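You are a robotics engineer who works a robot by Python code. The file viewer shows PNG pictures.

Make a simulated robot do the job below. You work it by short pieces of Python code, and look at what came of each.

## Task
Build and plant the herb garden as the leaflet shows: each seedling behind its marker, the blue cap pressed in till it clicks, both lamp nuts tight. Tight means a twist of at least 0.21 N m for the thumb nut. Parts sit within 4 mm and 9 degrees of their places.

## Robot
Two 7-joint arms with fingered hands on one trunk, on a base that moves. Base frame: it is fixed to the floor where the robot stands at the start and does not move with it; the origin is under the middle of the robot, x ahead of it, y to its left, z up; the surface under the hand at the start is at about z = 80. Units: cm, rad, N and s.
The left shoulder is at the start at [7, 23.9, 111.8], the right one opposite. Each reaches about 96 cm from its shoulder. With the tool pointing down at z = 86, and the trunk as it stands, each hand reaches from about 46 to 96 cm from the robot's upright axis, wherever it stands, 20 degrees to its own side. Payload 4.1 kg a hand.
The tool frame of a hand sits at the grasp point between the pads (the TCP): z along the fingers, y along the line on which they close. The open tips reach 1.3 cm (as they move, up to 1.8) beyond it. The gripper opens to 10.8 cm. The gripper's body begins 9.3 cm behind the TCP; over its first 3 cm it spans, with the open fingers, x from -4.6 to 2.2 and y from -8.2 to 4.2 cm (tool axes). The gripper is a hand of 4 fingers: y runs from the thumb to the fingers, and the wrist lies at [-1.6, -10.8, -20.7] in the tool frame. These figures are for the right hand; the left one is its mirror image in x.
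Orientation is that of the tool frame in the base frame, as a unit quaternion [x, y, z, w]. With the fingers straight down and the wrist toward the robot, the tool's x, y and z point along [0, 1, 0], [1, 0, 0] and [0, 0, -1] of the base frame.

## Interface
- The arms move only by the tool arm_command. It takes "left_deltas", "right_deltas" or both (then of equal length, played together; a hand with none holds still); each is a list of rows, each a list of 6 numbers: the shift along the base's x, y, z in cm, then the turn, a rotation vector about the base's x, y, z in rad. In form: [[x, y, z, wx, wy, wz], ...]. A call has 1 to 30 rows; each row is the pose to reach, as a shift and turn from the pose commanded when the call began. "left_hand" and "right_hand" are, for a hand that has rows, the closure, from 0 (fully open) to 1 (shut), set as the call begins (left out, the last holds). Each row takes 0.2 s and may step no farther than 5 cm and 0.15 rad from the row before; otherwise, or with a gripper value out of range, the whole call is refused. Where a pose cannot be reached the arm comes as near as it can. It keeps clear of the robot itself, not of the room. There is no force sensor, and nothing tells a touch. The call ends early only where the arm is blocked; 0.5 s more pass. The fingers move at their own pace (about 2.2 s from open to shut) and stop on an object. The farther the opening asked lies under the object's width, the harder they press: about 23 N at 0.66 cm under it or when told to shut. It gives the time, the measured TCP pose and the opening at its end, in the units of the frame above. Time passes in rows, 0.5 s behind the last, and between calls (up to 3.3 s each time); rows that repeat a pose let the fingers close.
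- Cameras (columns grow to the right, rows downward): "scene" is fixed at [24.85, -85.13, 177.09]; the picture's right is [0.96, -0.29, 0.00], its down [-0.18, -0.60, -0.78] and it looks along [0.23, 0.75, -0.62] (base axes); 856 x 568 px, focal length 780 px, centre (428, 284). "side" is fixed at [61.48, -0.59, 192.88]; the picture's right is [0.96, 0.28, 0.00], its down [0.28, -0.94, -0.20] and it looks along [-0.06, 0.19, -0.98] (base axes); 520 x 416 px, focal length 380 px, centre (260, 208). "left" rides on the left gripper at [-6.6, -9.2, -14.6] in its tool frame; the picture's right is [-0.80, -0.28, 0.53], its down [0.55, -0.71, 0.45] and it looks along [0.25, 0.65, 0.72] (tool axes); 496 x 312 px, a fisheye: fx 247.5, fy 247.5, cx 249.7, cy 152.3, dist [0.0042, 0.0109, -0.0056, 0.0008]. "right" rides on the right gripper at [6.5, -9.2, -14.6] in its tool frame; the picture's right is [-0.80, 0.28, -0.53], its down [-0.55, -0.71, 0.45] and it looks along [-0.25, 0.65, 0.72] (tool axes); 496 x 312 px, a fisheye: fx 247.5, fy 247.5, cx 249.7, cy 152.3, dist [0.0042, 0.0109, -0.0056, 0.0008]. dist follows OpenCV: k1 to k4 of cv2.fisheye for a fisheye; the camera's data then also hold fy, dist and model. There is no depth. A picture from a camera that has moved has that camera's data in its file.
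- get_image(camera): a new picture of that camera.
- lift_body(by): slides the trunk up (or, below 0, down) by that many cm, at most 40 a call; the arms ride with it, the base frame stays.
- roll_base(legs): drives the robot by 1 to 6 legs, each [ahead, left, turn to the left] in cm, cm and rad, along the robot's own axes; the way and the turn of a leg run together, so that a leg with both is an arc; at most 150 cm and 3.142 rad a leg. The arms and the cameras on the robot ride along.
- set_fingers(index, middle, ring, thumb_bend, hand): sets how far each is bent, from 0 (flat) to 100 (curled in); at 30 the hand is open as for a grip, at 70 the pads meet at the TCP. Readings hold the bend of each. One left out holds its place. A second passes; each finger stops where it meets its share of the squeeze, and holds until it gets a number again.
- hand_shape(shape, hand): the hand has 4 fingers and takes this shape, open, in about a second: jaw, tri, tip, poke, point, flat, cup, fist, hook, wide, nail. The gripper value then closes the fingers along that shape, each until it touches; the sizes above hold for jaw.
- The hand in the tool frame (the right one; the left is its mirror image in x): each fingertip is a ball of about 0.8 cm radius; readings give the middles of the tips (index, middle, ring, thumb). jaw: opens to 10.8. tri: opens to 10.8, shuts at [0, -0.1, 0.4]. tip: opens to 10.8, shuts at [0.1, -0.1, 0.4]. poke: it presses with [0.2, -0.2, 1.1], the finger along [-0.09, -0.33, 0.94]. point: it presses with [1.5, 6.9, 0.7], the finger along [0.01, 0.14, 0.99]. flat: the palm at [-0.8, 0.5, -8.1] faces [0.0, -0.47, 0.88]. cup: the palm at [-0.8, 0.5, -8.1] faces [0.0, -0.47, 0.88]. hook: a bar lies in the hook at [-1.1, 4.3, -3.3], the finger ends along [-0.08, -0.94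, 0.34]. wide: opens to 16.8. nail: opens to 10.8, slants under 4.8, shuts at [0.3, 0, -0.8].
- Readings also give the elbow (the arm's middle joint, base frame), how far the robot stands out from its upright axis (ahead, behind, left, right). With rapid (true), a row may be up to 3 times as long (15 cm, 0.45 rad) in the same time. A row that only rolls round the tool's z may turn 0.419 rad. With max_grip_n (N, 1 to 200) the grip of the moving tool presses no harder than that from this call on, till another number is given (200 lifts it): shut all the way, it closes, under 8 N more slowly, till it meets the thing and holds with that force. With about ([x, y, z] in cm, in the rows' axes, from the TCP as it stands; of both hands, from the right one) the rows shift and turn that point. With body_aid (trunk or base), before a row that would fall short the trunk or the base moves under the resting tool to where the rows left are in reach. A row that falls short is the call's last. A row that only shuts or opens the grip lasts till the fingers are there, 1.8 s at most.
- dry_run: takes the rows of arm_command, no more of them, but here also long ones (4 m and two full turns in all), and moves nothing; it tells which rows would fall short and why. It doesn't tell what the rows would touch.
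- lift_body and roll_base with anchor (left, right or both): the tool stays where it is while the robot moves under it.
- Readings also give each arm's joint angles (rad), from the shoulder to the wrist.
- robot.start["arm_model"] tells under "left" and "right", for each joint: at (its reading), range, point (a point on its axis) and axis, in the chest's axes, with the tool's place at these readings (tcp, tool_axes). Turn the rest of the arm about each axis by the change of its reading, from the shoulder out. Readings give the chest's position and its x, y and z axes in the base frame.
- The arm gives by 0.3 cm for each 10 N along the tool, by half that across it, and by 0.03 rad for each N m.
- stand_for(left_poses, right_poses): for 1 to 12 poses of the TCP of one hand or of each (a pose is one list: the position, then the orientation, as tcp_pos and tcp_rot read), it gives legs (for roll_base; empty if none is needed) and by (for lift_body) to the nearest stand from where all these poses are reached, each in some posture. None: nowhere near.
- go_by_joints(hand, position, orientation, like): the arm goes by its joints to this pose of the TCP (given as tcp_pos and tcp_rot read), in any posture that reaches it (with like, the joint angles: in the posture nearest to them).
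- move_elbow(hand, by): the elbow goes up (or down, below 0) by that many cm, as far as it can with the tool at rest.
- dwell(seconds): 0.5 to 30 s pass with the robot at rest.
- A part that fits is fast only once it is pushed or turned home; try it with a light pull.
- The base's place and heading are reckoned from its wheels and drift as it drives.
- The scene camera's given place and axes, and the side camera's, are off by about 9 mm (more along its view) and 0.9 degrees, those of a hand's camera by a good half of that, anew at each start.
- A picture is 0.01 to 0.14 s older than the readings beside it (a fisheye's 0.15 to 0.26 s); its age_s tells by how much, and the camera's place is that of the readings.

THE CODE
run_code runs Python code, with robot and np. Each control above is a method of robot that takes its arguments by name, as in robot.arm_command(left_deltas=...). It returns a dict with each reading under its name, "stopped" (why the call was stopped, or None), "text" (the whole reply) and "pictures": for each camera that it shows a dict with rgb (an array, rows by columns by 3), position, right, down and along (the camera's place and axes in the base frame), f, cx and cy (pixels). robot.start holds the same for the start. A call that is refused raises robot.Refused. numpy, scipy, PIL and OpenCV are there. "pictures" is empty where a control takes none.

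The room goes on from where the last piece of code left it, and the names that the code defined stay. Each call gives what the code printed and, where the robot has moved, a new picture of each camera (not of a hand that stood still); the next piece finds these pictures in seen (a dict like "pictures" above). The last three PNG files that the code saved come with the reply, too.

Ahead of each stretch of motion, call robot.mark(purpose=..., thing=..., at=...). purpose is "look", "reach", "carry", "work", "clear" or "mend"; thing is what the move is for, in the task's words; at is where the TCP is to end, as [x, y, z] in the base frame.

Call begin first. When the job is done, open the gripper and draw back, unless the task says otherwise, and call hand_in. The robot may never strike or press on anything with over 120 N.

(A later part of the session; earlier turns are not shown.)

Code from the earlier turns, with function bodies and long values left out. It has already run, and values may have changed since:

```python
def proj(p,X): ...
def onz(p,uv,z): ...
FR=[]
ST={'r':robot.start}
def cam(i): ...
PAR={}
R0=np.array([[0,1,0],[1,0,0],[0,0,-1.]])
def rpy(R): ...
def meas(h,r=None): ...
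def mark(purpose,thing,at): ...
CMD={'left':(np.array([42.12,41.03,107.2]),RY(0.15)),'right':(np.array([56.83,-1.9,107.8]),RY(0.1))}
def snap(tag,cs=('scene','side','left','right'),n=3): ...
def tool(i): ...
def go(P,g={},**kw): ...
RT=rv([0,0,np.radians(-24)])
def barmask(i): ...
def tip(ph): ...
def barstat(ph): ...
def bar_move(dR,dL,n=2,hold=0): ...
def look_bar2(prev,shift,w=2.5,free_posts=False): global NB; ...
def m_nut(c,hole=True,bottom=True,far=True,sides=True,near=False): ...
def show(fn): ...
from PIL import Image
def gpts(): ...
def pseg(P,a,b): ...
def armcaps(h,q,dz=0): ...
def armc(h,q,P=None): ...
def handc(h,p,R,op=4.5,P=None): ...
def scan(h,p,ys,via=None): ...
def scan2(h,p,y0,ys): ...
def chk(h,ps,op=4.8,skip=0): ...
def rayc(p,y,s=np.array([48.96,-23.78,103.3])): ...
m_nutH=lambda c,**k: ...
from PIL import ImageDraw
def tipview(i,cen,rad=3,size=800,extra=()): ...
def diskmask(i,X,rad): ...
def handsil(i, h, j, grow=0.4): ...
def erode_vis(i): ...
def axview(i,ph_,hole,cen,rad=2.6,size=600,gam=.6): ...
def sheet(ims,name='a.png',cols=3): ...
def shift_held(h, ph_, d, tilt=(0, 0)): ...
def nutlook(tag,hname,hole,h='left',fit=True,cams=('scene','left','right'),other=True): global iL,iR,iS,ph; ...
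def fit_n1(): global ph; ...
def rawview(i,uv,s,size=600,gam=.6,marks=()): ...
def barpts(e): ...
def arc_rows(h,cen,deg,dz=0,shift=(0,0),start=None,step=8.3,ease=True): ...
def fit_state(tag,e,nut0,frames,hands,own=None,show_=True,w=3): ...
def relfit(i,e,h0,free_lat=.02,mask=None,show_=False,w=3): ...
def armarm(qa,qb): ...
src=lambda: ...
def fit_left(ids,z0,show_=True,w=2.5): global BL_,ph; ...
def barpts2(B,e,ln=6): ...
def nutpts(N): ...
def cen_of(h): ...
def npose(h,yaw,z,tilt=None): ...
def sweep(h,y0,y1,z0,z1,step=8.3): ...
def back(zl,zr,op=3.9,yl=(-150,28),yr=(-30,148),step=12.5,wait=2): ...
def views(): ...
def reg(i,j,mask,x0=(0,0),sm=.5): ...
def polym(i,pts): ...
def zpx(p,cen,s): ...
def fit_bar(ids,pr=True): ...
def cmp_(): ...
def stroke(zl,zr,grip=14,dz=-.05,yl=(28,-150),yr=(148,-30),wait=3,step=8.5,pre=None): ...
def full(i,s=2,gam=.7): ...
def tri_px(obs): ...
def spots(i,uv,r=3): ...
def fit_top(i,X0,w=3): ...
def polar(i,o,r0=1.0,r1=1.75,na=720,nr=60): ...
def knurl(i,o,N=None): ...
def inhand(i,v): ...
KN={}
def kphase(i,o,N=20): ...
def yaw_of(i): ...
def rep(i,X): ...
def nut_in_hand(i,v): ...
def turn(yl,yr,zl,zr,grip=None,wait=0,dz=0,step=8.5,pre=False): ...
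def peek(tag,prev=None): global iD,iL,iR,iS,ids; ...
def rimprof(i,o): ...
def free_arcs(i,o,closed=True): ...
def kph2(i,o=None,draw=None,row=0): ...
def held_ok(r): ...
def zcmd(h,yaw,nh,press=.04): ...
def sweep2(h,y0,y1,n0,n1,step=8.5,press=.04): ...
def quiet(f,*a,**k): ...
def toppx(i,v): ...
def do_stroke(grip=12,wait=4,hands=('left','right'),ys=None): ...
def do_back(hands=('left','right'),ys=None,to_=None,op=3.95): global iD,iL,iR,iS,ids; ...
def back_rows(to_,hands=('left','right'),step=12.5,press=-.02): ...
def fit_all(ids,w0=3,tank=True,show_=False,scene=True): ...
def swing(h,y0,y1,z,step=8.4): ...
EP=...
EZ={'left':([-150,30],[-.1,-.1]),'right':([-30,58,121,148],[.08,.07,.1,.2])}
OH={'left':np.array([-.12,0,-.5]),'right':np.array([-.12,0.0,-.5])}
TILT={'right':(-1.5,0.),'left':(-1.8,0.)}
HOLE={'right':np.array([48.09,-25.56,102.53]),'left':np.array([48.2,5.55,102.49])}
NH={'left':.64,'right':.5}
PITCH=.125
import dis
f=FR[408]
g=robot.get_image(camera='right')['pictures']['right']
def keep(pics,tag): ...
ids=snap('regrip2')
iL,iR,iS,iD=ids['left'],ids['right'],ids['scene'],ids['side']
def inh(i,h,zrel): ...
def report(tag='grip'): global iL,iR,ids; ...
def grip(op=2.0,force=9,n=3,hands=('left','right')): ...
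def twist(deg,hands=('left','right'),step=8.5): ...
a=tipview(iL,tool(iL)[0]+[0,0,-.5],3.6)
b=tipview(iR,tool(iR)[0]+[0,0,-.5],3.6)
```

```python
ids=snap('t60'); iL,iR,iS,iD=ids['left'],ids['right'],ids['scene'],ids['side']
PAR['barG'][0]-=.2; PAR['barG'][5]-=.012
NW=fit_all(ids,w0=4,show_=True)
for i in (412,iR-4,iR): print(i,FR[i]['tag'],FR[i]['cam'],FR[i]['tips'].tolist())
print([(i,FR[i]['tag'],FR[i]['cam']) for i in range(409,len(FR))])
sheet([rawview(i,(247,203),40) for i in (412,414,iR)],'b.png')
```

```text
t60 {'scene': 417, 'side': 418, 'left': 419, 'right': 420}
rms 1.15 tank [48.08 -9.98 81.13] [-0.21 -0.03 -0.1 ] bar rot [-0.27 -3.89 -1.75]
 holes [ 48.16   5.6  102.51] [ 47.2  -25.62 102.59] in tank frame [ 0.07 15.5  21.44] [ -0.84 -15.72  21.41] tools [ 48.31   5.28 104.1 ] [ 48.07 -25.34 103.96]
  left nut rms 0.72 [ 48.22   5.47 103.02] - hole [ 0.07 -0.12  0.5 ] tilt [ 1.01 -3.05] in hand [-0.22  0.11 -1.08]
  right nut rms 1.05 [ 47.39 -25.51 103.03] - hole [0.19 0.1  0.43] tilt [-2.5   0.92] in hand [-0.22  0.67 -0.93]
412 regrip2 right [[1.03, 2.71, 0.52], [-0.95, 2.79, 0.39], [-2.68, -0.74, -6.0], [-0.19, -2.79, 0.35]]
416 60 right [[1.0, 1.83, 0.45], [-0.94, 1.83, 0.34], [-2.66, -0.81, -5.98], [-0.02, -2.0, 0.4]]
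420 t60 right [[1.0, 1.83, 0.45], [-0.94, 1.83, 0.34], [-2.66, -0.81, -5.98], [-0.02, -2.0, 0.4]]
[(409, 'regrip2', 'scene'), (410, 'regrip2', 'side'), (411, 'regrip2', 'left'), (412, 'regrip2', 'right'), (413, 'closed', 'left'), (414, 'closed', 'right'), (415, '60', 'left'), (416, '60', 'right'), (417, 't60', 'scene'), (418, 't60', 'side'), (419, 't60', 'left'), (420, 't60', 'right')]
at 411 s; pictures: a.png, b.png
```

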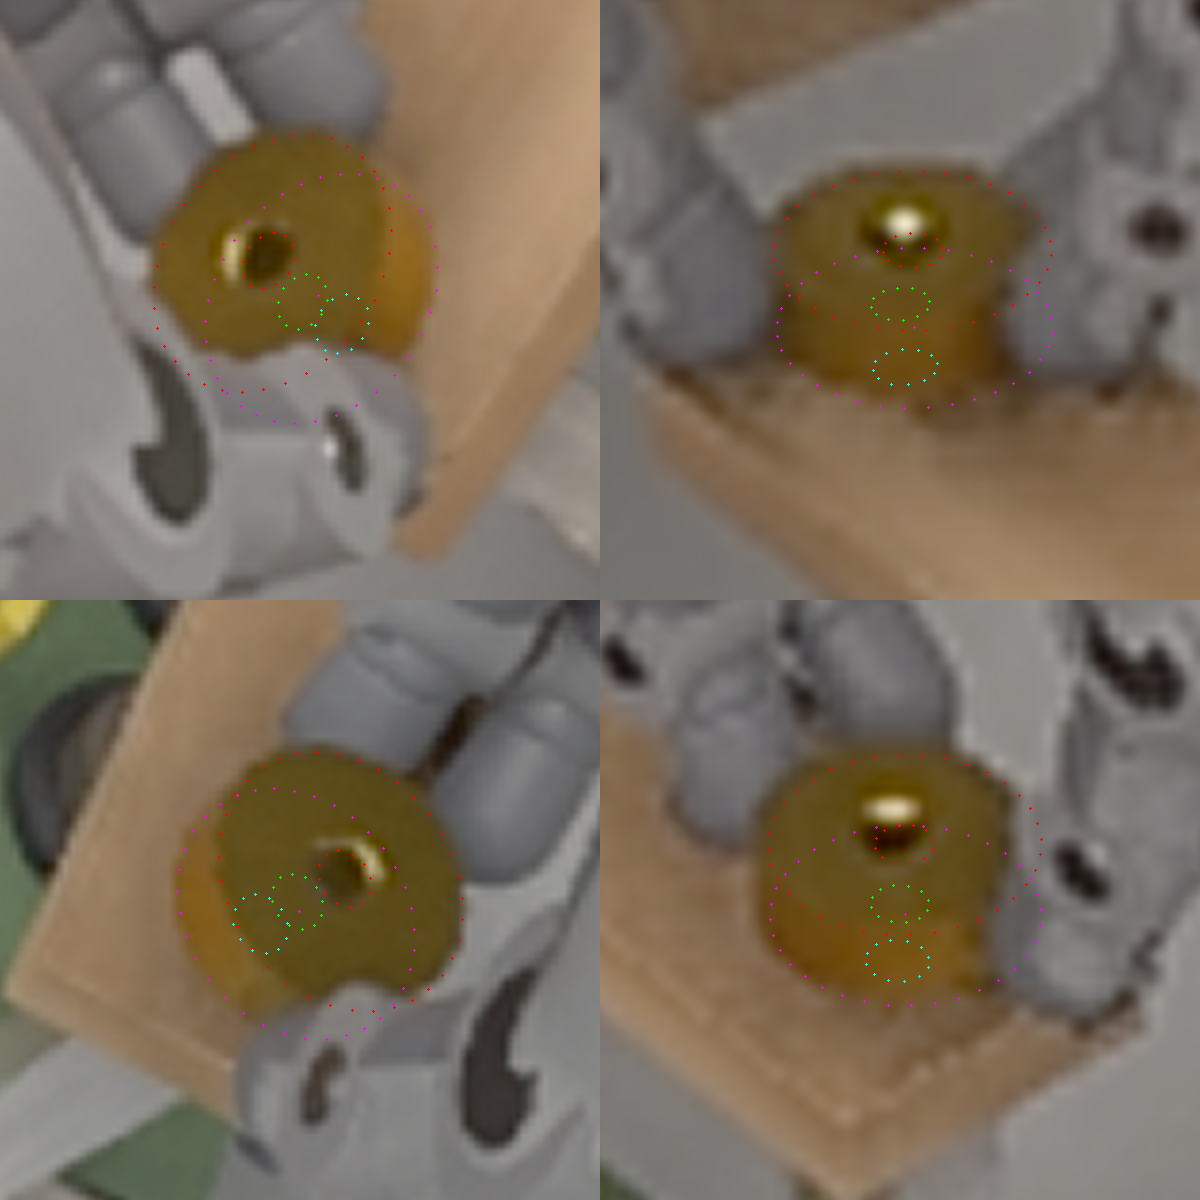

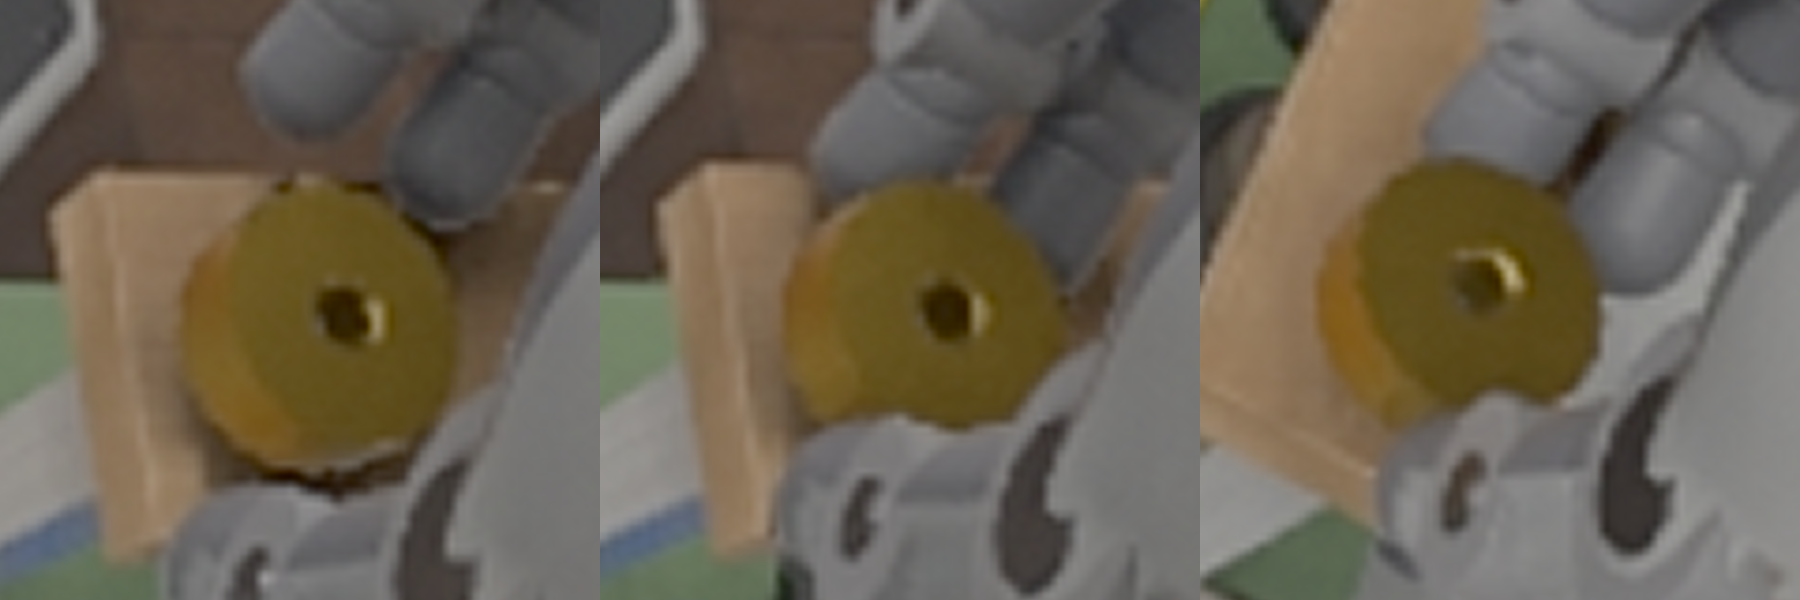

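```python
print([(i,FR[i]['tag']) for i in range(388,409) if FR[i]['cam']=='right'])
KN[420]=fit_top(420,NW['right']()[0])[0]; KN[416]=fit_top(416,NW['right']()[0])[0]
KN[414]=fit_top(414,inhand(414,[-.14,.04,-.8]))[0]; KN[412]=fit_top(412,np.array([48.14,-25.53,103.03]))[0]; KN[408]=fit_top(408,np.array([48.15,-25.47,103.02]))[0]; KN[404]=fit_top(404,np.array([48.1,-25.5,103.05]))[0]
L=[404,408,412,414,416,420]
W=Image.new('RGB',(1800,130*len(L))); dr=ImageDraw.Draw(W)
for k,i in enumerate(L): print(i,kph2(i,draw=(W,dr),row=k),kphase(i,KN[i]))
W.save('a.png')
```

```text
[(388, 'back4'), (390, 'stroke'), (394, 'back'), (396, 'stroke'), (400, 'mishap2'), (404, 'mend2'), (408, 'mend3')]
404 (13.1, 0.009, 0.002) (12.890594617626697, 0.010410874918912925, 0.0015202036436027383)
408 (13.3, 0.014, 0.003) (13.128657911537182, 0.011771922415122323, 0.0027633546432872273)
412 (13.5, 0.005, 0.004) (13.05645960490881, 0.0069237780781387604, 0.004367417026836912)
414 (13.2, 0.01, 0.006) (10.733641466036385, 0.0012810200506885921, 0.004333980991490985)
416 (13.0, 0.012, 0.003) (12.873805234111604, 0.010135776242025978, 0.00201300985340758)
420 (13.2, 0.012, 0.003) (12.936597745582493, 0.009792815146781224, 0.002084324947522185)
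at 411 s; pictures: a.png
```

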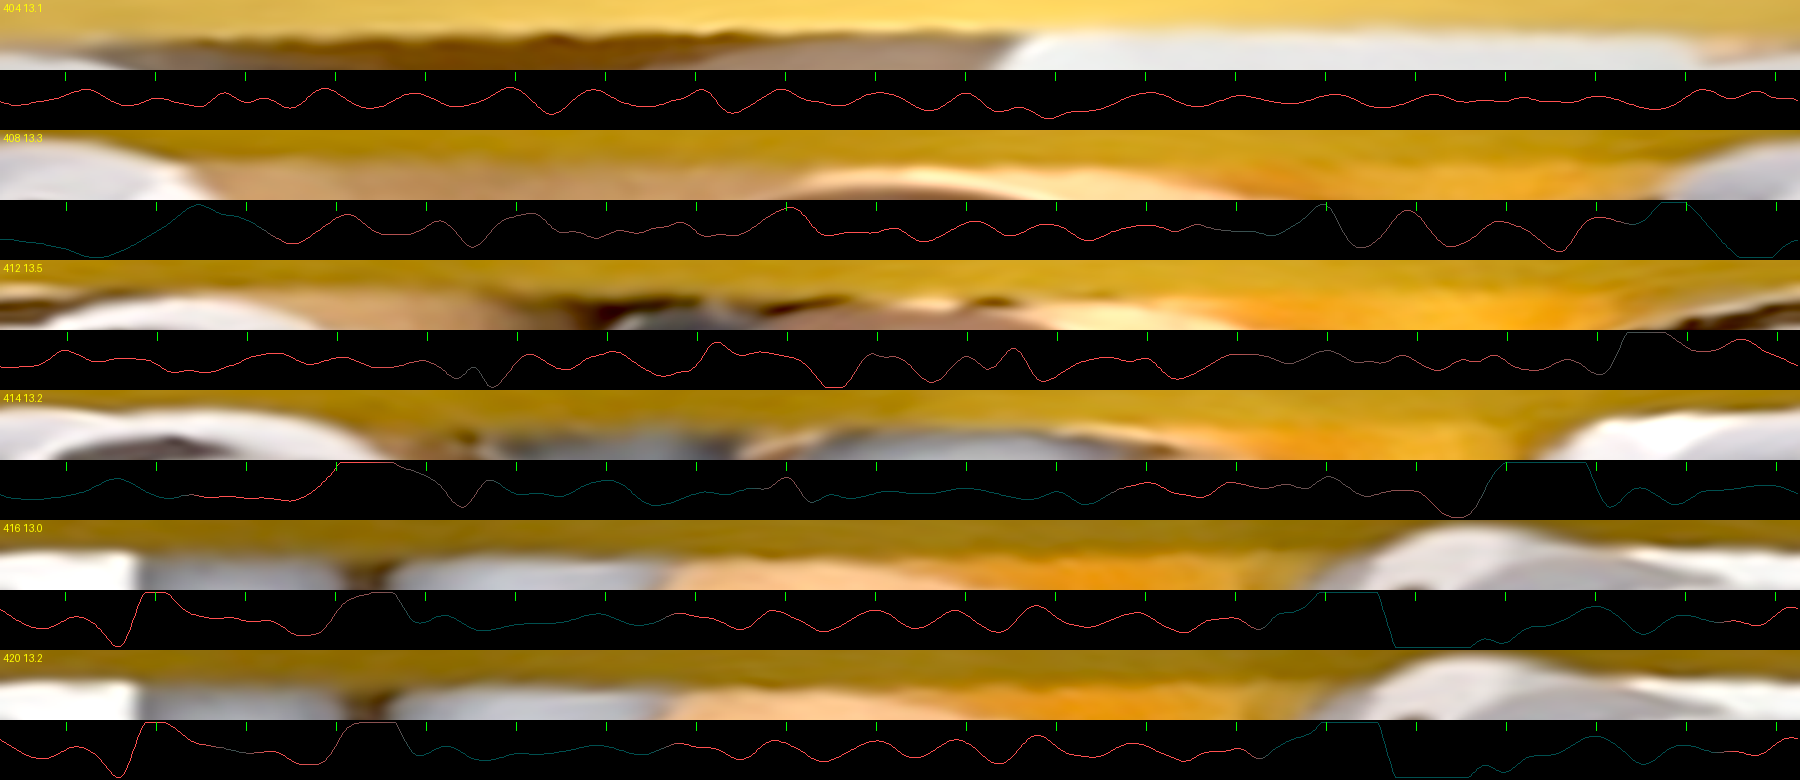

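```python
ii=snap('lowview',('right','scene'),n=12)
uv=proj(cam(420),NW['left']()[0])
ims=[rawview(ii['right'],uv,14,gam=.55),rawview(ii['scene'],proj(cam(417),NW['left']()[0]),14,gam=.55),rawview(ii['scene'],proj(cam(417),NW['right']()[0]),14,gam=.55)]
# the leaflet's nut icon and last pictures, from the closest views
sheet(ims,'a.png')
sheet([rawview(292,(60,75),45,gam=1),rawview(325,(415,40),22,gam=1),rawview(ii['scene'],(569,261),12,gam=1),rawview(325,(455,45),30,gam=1),rawview(ii['scene'],(597,298),35,gam=1),rawview(ii['scene'],(545,272),25,gam=1)],'b.png')
print(PAR['nut1'],PAR['nut2'])
```

```text
lowview {'right': 421, 'scene': 422}
[62.43 10.   82.37] [49.65 13.23 82.36]
at 411 s; pictures: a.png, b.png
```

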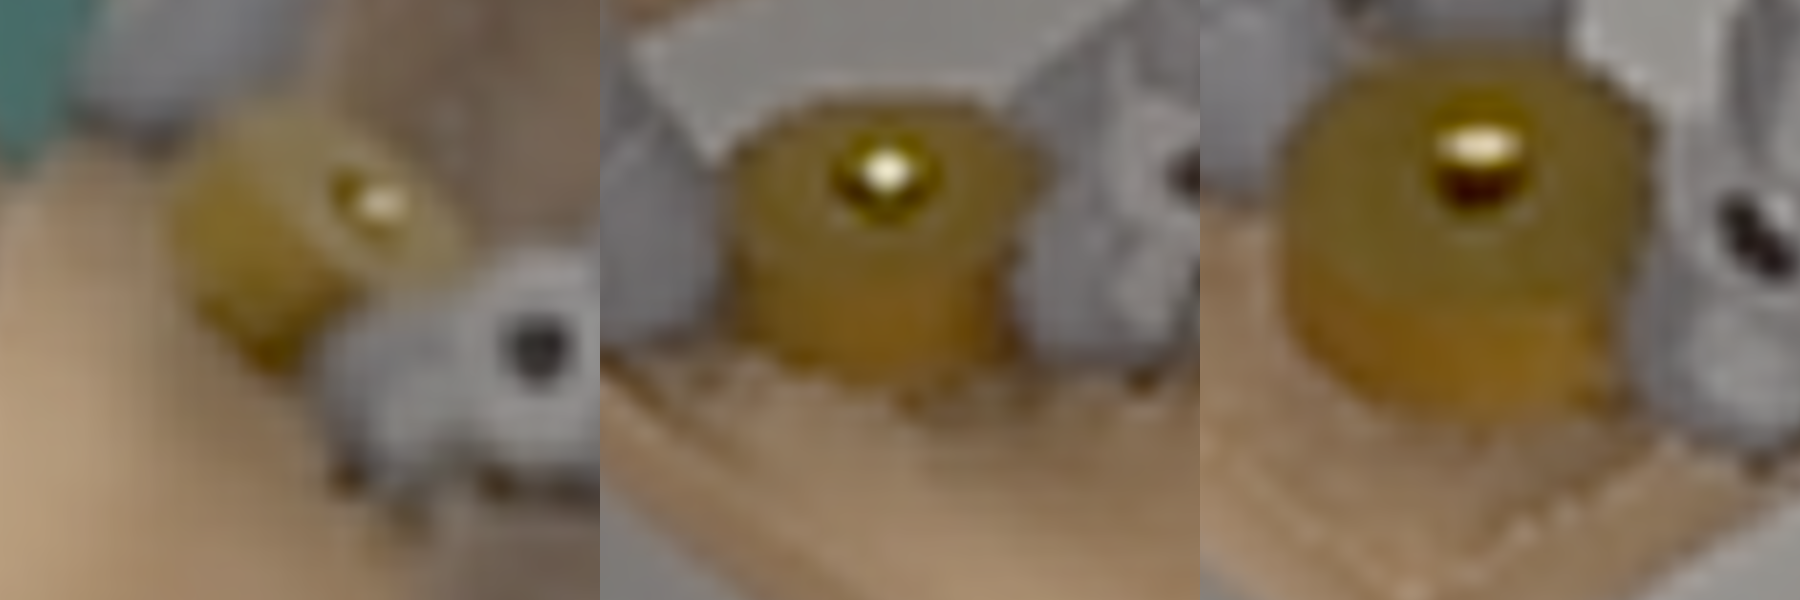

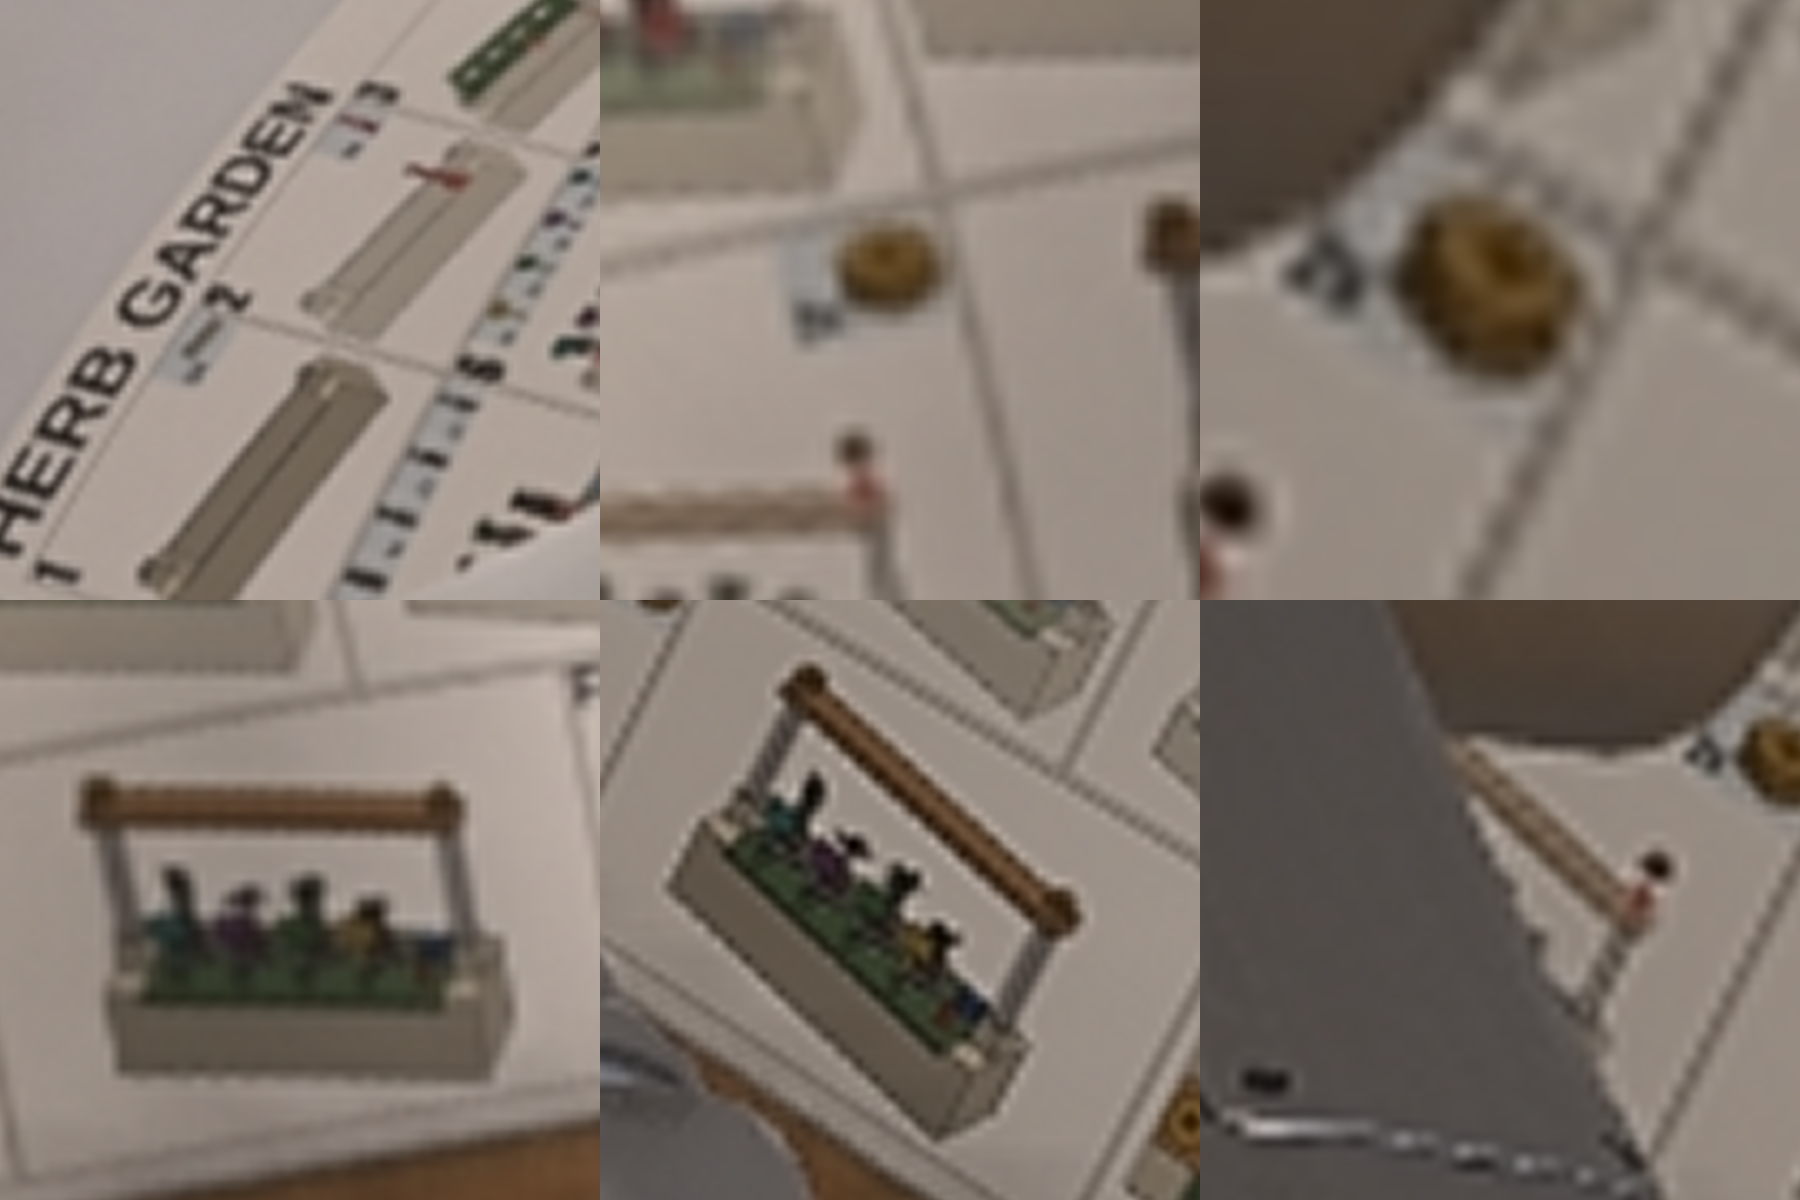

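```python
print('right yaw err before release',rpy(meas('right')[1])[2]-rpy(CMD['right'][1])[2])
NH={'left':.58,'right':.47}
def left_twist(deg,extra=None):
    y0=round(float(rpy(CMD['left'][1])[2]),2); d=PITCH*deg/360
    P={'left':sweep2('left',y0,y0-deg,NH['left'],max(NH['left']-d,.45))}; NH['left']=max(NH['left']-d,.45)
    g={}
    if extra: P['right']=extra[0]; g={'right':extra[1]}
    mark('work','second thumb nut',P['left'][-1][0]); quiet(go,P,g)
def look(h,tag,guess=(-.2,0)):
    ii=quiet(snap,tag,(h,),5); i=ii[h]; r=ST['r']; t=np.array(r[h+'_fingertips']); tt,R=tool(i); z=HOLE[h][2]+NH[h]-tt[2]
    best=None
    for dx in (0,-.45,.45):
        o,e=fit_top(i,inhand(i,[guess[0],guess[1]+dx,z]))
        if best is None or e<best[1]-.15: best=(o,e)
    o,e=best; KN[i]=o; px=proj(cam(i),o[0]+o[1]@[0,0,PAR['ndim'][1]]); X=onz(cam(i),px,tt[2]+z+PAR['ndim'][1]); xy=((R@R0.T).T@(X-tt))[:2]
    print(' ',tag,i,h,'yaw %.1f (err %.2f)'%(yaw_of(i),rpy(meas(h)[1])[2]-rpy(CMD[h][1])[2]),'err',(meas(h)[0]-CMD[h][0]).round(2),'open',r[h+'_opening'],'tips y',t[[0,1,3],1],'in hand',xy.round(2),'z %.2f rms %.1f'%(z,e),'knurl',kph2(i))
    return i,xy
KN[419]=fit_top(419,NW['left']()[0])[0]; print('left knurl now',kph2(419)); KN[411]=fit_top(411,np.array([48.14,5.56,103.12]))[0]; print('left knurl at start',kph2(411))
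left_twist(58,extra=([CMD['right']],1-3.9/10.8))
i1,xy=look('left','L118'); i2,_=look('right','Ropen')
sheet([rawview(i1,(252,203),40),rawview(i2,(247,203),40)])
```

```text
right yaw err before release 0.25839415449434
left knurl now (6.6, 0.015, 0.005)
left knurl at start (7.3, 0.006, 0.002)
  L118 423 left yaw -90.2 (err -0.22) err [-0.15  0.01 -0.08] open 2.13 tips y [ 1.58  1.61 -2.02] in hand [-0.19 -0.  ] z -0.95 rms 1.0 knurl (1.0, 0.011, 0.006)
  Ropen 424 right yaw 88.2 (err 0.26) err [-0.19  0.18  0.11] open 3.91 tips y [ 2.65  2.76 -2.84] in hand [-0.4  -0.11] z -0.95 rms 0.9 knurl (12.6, 0.011, 0.003)
at 413 s; pictures: scene, right, left, side, a.png
```

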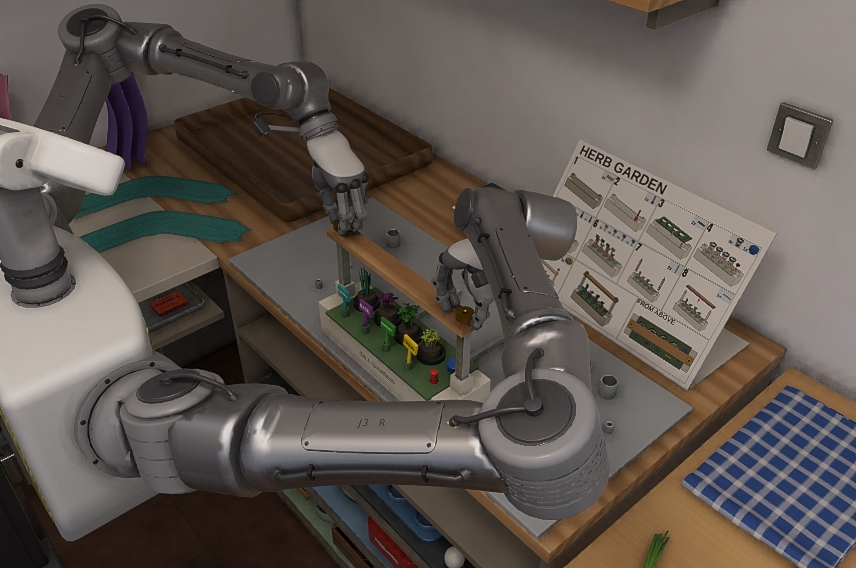

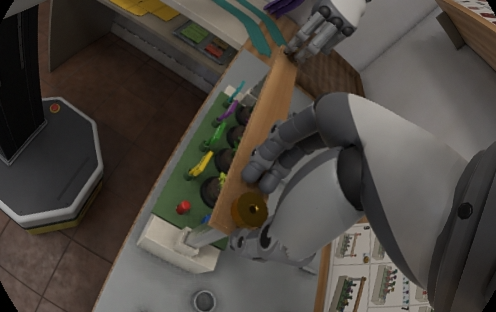

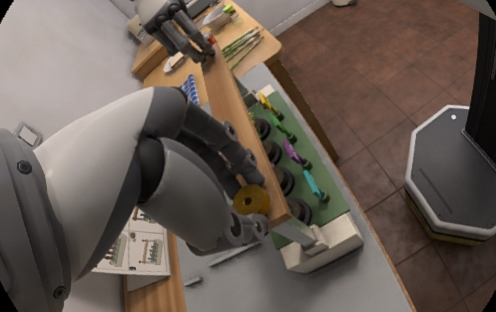

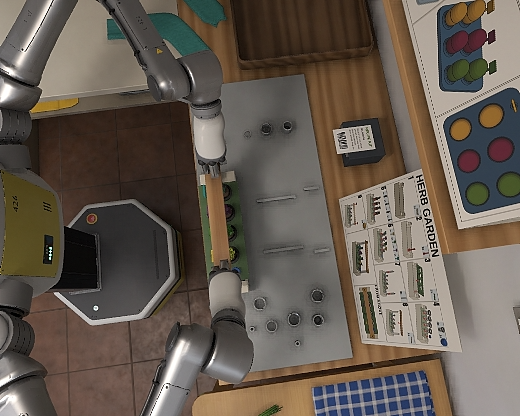

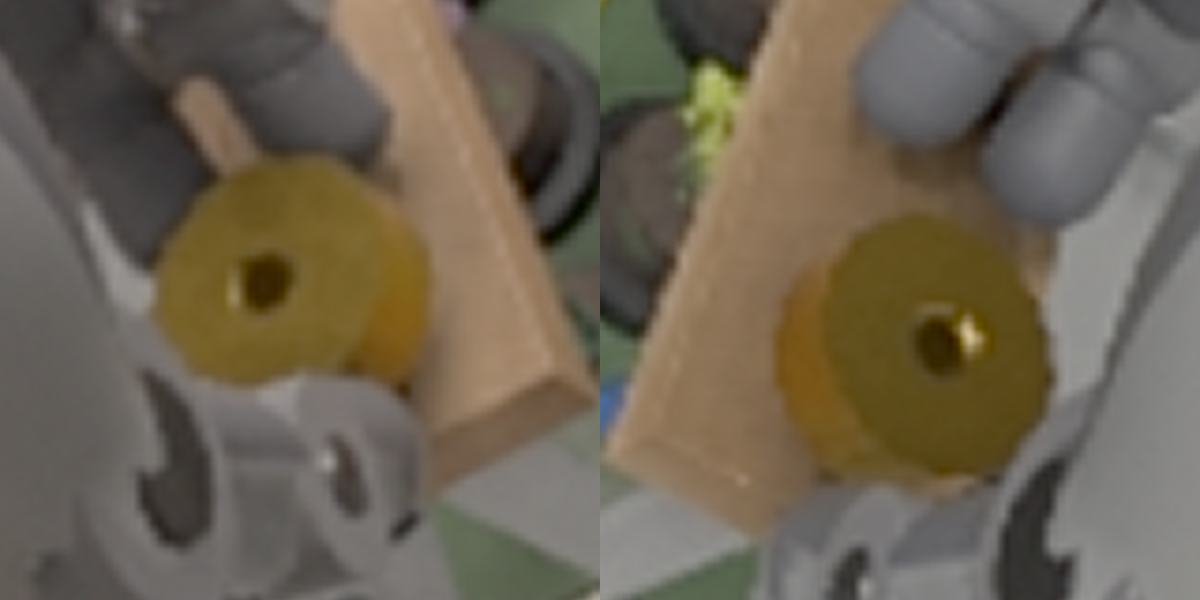

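```python
import inspect
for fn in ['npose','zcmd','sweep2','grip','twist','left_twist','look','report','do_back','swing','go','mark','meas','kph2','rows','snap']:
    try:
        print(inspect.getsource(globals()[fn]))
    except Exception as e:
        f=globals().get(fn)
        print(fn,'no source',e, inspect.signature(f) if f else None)
print(HOLE,NH,OH,EP,EZ,TILT)
print({h:meas(h) for h in ['left','right']})
```

```text
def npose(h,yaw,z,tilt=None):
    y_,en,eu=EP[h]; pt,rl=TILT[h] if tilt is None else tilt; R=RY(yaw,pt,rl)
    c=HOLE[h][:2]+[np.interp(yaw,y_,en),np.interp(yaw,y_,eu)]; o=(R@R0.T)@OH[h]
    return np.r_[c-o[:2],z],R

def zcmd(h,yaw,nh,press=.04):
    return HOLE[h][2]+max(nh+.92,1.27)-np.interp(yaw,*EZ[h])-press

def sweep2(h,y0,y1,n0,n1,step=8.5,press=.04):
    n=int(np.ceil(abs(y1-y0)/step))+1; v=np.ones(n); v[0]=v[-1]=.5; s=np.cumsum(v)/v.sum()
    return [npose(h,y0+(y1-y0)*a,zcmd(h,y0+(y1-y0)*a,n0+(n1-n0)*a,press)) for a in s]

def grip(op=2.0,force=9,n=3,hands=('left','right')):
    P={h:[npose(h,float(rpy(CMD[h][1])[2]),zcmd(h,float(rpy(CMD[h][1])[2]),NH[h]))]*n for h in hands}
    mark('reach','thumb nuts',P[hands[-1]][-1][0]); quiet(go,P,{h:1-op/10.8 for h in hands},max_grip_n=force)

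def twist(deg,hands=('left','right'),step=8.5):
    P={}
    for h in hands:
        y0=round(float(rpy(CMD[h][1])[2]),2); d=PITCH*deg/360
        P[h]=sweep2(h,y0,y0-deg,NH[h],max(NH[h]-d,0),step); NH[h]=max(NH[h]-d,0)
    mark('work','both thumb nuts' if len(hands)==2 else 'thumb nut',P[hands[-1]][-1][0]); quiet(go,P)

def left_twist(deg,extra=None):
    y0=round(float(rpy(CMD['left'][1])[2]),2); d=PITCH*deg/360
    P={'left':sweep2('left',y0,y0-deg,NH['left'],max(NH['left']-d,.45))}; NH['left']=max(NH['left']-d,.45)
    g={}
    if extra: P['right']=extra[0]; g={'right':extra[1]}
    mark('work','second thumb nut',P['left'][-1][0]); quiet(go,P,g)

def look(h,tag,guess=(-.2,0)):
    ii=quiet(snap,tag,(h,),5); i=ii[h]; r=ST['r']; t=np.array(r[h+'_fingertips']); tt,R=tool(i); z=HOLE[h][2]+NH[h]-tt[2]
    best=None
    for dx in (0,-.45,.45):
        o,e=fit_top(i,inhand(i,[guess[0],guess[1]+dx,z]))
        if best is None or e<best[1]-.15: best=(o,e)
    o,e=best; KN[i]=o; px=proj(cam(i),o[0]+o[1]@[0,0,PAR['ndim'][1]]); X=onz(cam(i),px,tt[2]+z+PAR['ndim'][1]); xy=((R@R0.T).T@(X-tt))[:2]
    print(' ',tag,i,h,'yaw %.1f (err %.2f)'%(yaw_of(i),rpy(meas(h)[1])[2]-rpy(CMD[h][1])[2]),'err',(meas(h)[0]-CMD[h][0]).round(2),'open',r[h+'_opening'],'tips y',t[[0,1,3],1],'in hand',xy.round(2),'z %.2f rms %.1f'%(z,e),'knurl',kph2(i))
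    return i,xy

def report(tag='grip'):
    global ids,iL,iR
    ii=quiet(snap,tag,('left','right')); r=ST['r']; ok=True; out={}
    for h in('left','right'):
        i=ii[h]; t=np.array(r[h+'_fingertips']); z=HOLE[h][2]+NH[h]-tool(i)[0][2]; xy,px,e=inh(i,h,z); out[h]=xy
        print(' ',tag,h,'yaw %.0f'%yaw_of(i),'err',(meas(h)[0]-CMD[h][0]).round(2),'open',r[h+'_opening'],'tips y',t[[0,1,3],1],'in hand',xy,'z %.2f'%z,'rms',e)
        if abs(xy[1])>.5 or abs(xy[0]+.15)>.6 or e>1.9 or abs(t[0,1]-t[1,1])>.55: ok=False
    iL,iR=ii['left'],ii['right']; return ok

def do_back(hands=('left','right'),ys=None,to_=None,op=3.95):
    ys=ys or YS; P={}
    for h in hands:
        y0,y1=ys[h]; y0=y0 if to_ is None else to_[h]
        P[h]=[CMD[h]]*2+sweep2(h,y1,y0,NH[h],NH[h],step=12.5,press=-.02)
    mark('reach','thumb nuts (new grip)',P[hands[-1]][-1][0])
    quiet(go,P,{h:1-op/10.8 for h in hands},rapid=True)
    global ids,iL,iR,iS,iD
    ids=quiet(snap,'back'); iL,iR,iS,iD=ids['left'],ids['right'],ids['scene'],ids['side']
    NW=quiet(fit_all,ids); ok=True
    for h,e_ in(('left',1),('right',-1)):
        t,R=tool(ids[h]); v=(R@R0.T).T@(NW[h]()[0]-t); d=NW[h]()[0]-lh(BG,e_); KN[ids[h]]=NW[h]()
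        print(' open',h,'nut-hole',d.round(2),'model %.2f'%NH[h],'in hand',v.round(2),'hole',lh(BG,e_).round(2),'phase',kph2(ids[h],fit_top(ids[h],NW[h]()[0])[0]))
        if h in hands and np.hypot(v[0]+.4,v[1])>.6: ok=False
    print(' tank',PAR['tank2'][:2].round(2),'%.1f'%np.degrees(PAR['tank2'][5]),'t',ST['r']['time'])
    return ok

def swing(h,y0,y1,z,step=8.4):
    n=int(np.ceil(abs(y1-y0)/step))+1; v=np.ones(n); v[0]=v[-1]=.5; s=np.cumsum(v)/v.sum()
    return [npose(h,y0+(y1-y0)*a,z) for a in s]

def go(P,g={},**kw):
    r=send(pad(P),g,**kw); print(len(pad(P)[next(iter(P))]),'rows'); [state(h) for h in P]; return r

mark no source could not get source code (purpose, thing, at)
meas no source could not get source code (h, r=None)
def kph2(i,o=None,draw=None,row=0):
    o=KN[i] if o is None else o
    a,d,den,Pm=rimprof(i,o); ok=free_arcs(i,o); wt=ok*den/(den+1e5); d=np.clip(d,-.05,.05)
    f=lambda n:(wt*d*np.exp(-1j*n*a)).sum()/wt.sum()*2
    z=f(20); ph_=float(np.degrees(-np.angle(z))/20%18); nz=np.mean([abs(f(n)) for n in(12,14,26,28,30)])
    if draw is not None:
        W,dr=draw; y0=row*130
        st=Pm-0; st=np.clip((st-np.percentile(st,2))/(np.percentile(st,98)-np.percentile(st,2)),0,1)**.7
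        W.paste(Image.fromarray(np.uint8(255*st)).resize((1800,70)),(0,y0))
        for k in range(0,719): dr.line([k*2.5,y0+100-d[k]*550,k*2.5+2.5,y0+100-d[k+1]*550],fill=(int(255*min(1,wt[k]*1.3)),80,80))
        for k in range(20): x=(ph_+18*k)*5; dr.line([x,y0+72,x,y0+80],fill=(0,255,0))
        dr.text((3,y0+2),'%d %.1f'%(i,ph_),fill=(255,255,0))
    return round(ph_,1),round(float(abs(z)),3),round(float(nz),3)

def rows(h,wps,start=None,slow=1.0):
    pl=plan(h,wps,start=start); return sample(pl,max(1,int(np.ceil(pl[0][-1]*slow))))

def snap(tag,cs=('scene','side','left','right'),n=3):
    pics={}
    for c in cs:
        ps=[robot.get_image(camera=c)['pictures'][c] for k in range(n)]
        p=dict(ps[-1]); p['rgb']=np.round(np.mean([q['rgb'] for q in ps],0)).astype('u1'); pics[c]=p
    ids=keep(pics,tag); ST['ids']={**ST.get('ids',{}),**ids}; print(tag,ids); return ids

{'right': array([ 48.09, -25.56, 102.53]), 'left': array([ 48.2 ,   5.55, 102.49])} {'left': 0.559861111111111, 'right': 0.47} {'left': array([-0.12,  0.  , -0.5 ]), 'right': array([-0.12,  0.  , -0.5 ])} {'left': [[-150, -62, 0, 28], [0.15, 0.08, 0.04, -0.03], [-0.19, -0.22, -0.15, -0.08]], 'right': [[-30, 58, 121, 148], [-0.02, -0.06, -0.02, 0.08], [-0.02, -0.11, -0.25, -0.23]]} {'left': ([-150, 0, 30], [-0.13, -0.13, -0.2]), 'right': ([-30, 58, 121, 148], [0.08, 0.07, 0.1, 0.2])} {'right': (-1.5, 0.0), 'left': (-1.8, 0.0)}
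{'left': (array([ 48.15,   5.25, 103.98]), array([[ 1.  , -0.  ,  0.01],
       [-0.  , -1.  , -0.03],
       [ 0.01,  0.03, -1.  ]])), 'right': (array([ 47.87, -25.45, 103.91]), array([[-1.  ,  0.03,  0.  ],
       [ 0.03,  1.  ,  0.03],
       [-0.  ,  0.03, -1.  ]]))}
at 413 s; pictures: none, as the robot has not moved
```

```python
ids=snap('resume')
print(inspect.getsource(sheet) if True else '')
for h in ('left','right'): look(h,'resume')
from PIL import Image
ims=[full(ids['left'],2),full(ids['right'],2)]
sheet(ims,'a.png',1)
sheet([full(ids['scene'],1.5),full(ids['side'],2)],'b.png',1)
```

```text
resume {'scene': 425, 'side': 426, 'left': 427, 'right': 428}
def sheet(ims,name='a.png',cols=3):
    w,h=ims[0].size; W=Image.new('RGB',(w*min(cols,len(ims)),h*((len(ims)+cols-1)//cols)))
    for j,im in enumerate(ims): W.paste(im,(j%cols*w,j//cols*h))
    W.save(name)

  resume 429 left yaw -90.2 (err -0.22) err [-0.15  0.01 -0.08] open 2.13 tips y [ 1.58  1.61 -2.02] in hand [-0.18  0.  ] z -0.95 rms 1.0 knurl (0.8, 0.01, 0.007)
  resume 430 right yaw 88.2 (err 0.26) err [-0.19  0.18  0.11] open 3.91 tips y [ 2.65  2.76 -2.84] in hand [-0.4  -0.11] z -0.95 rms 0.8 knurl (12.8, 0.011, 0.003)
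at 413 s; pictures: a.png, b.png
```

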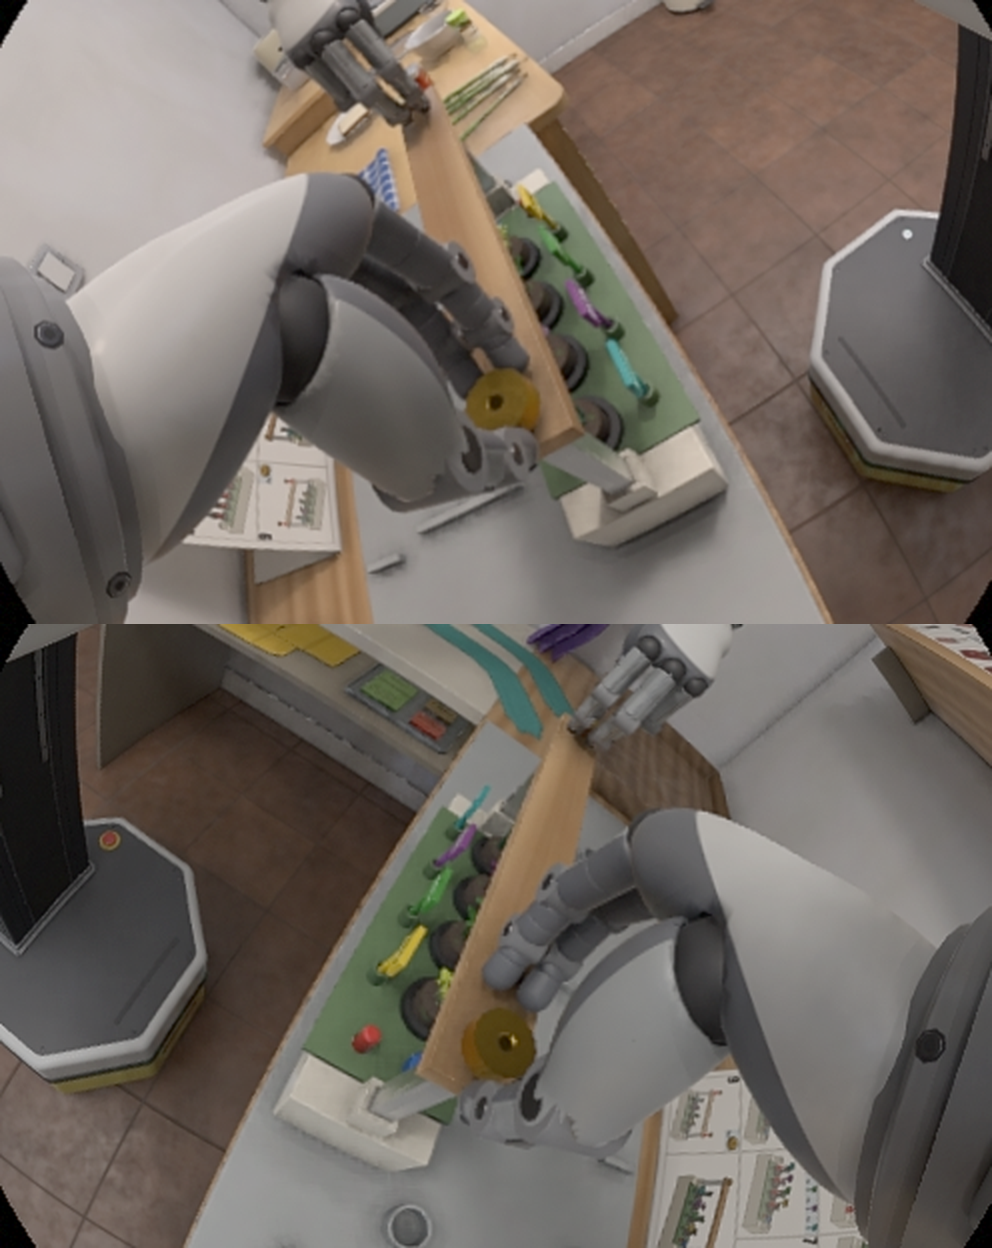

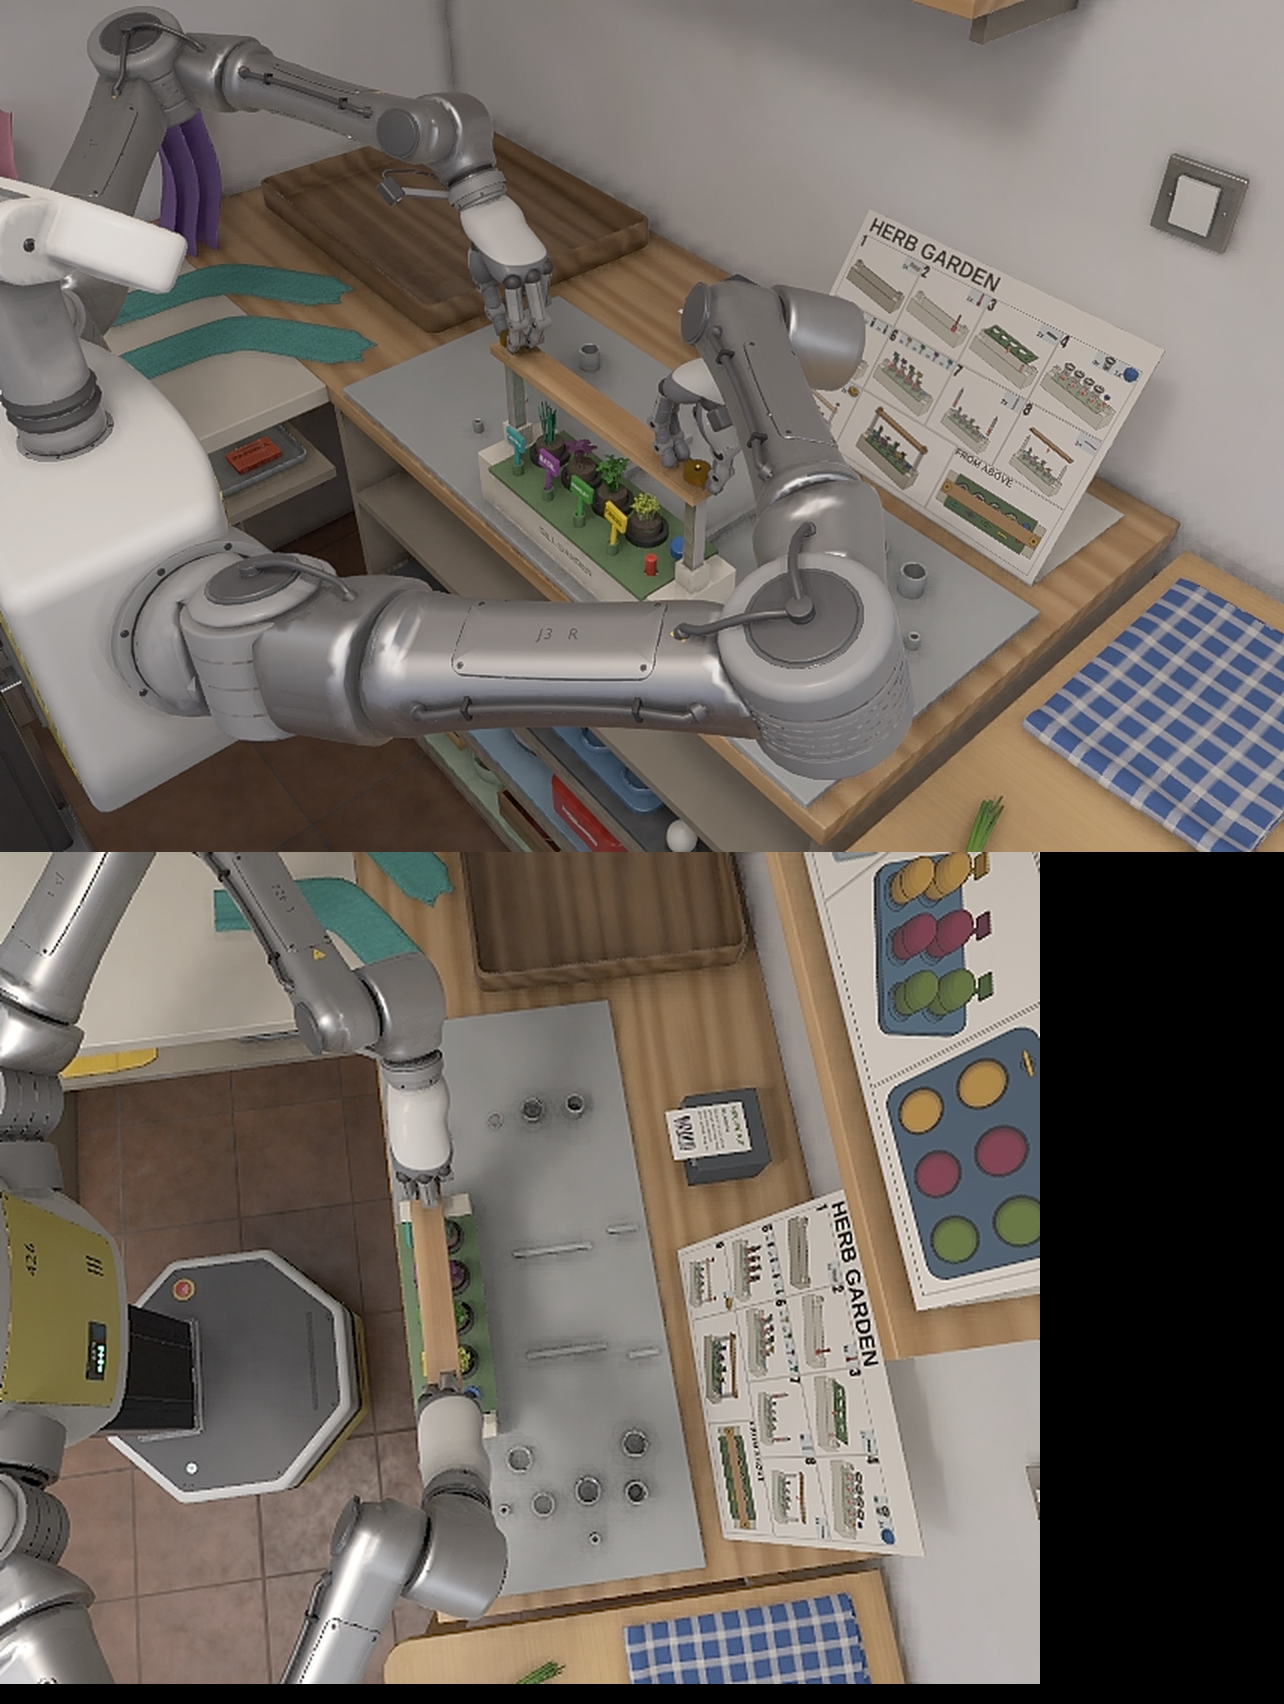

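```python
left_twist(59)
i,xy=look('left','run')
print(NH, ST['r'].get('stopped'))
sheet([full(i,2)],'a.png',1)
```

```text
run 431 left yaw -148.8 (err 0.19) err [-0.13 -0.06 -0.03] open 2.16 tips y [ 1.69  1.65 -2.1 ] in hand [-0.23 -0.04] z -0.91 rms 1.1 knurl (17.0, 0.008, 0.002)
{'left': 0.5393749999999999, 'right': 0.47} None
at 416 s; pictures: scene, left, side, a.png
```

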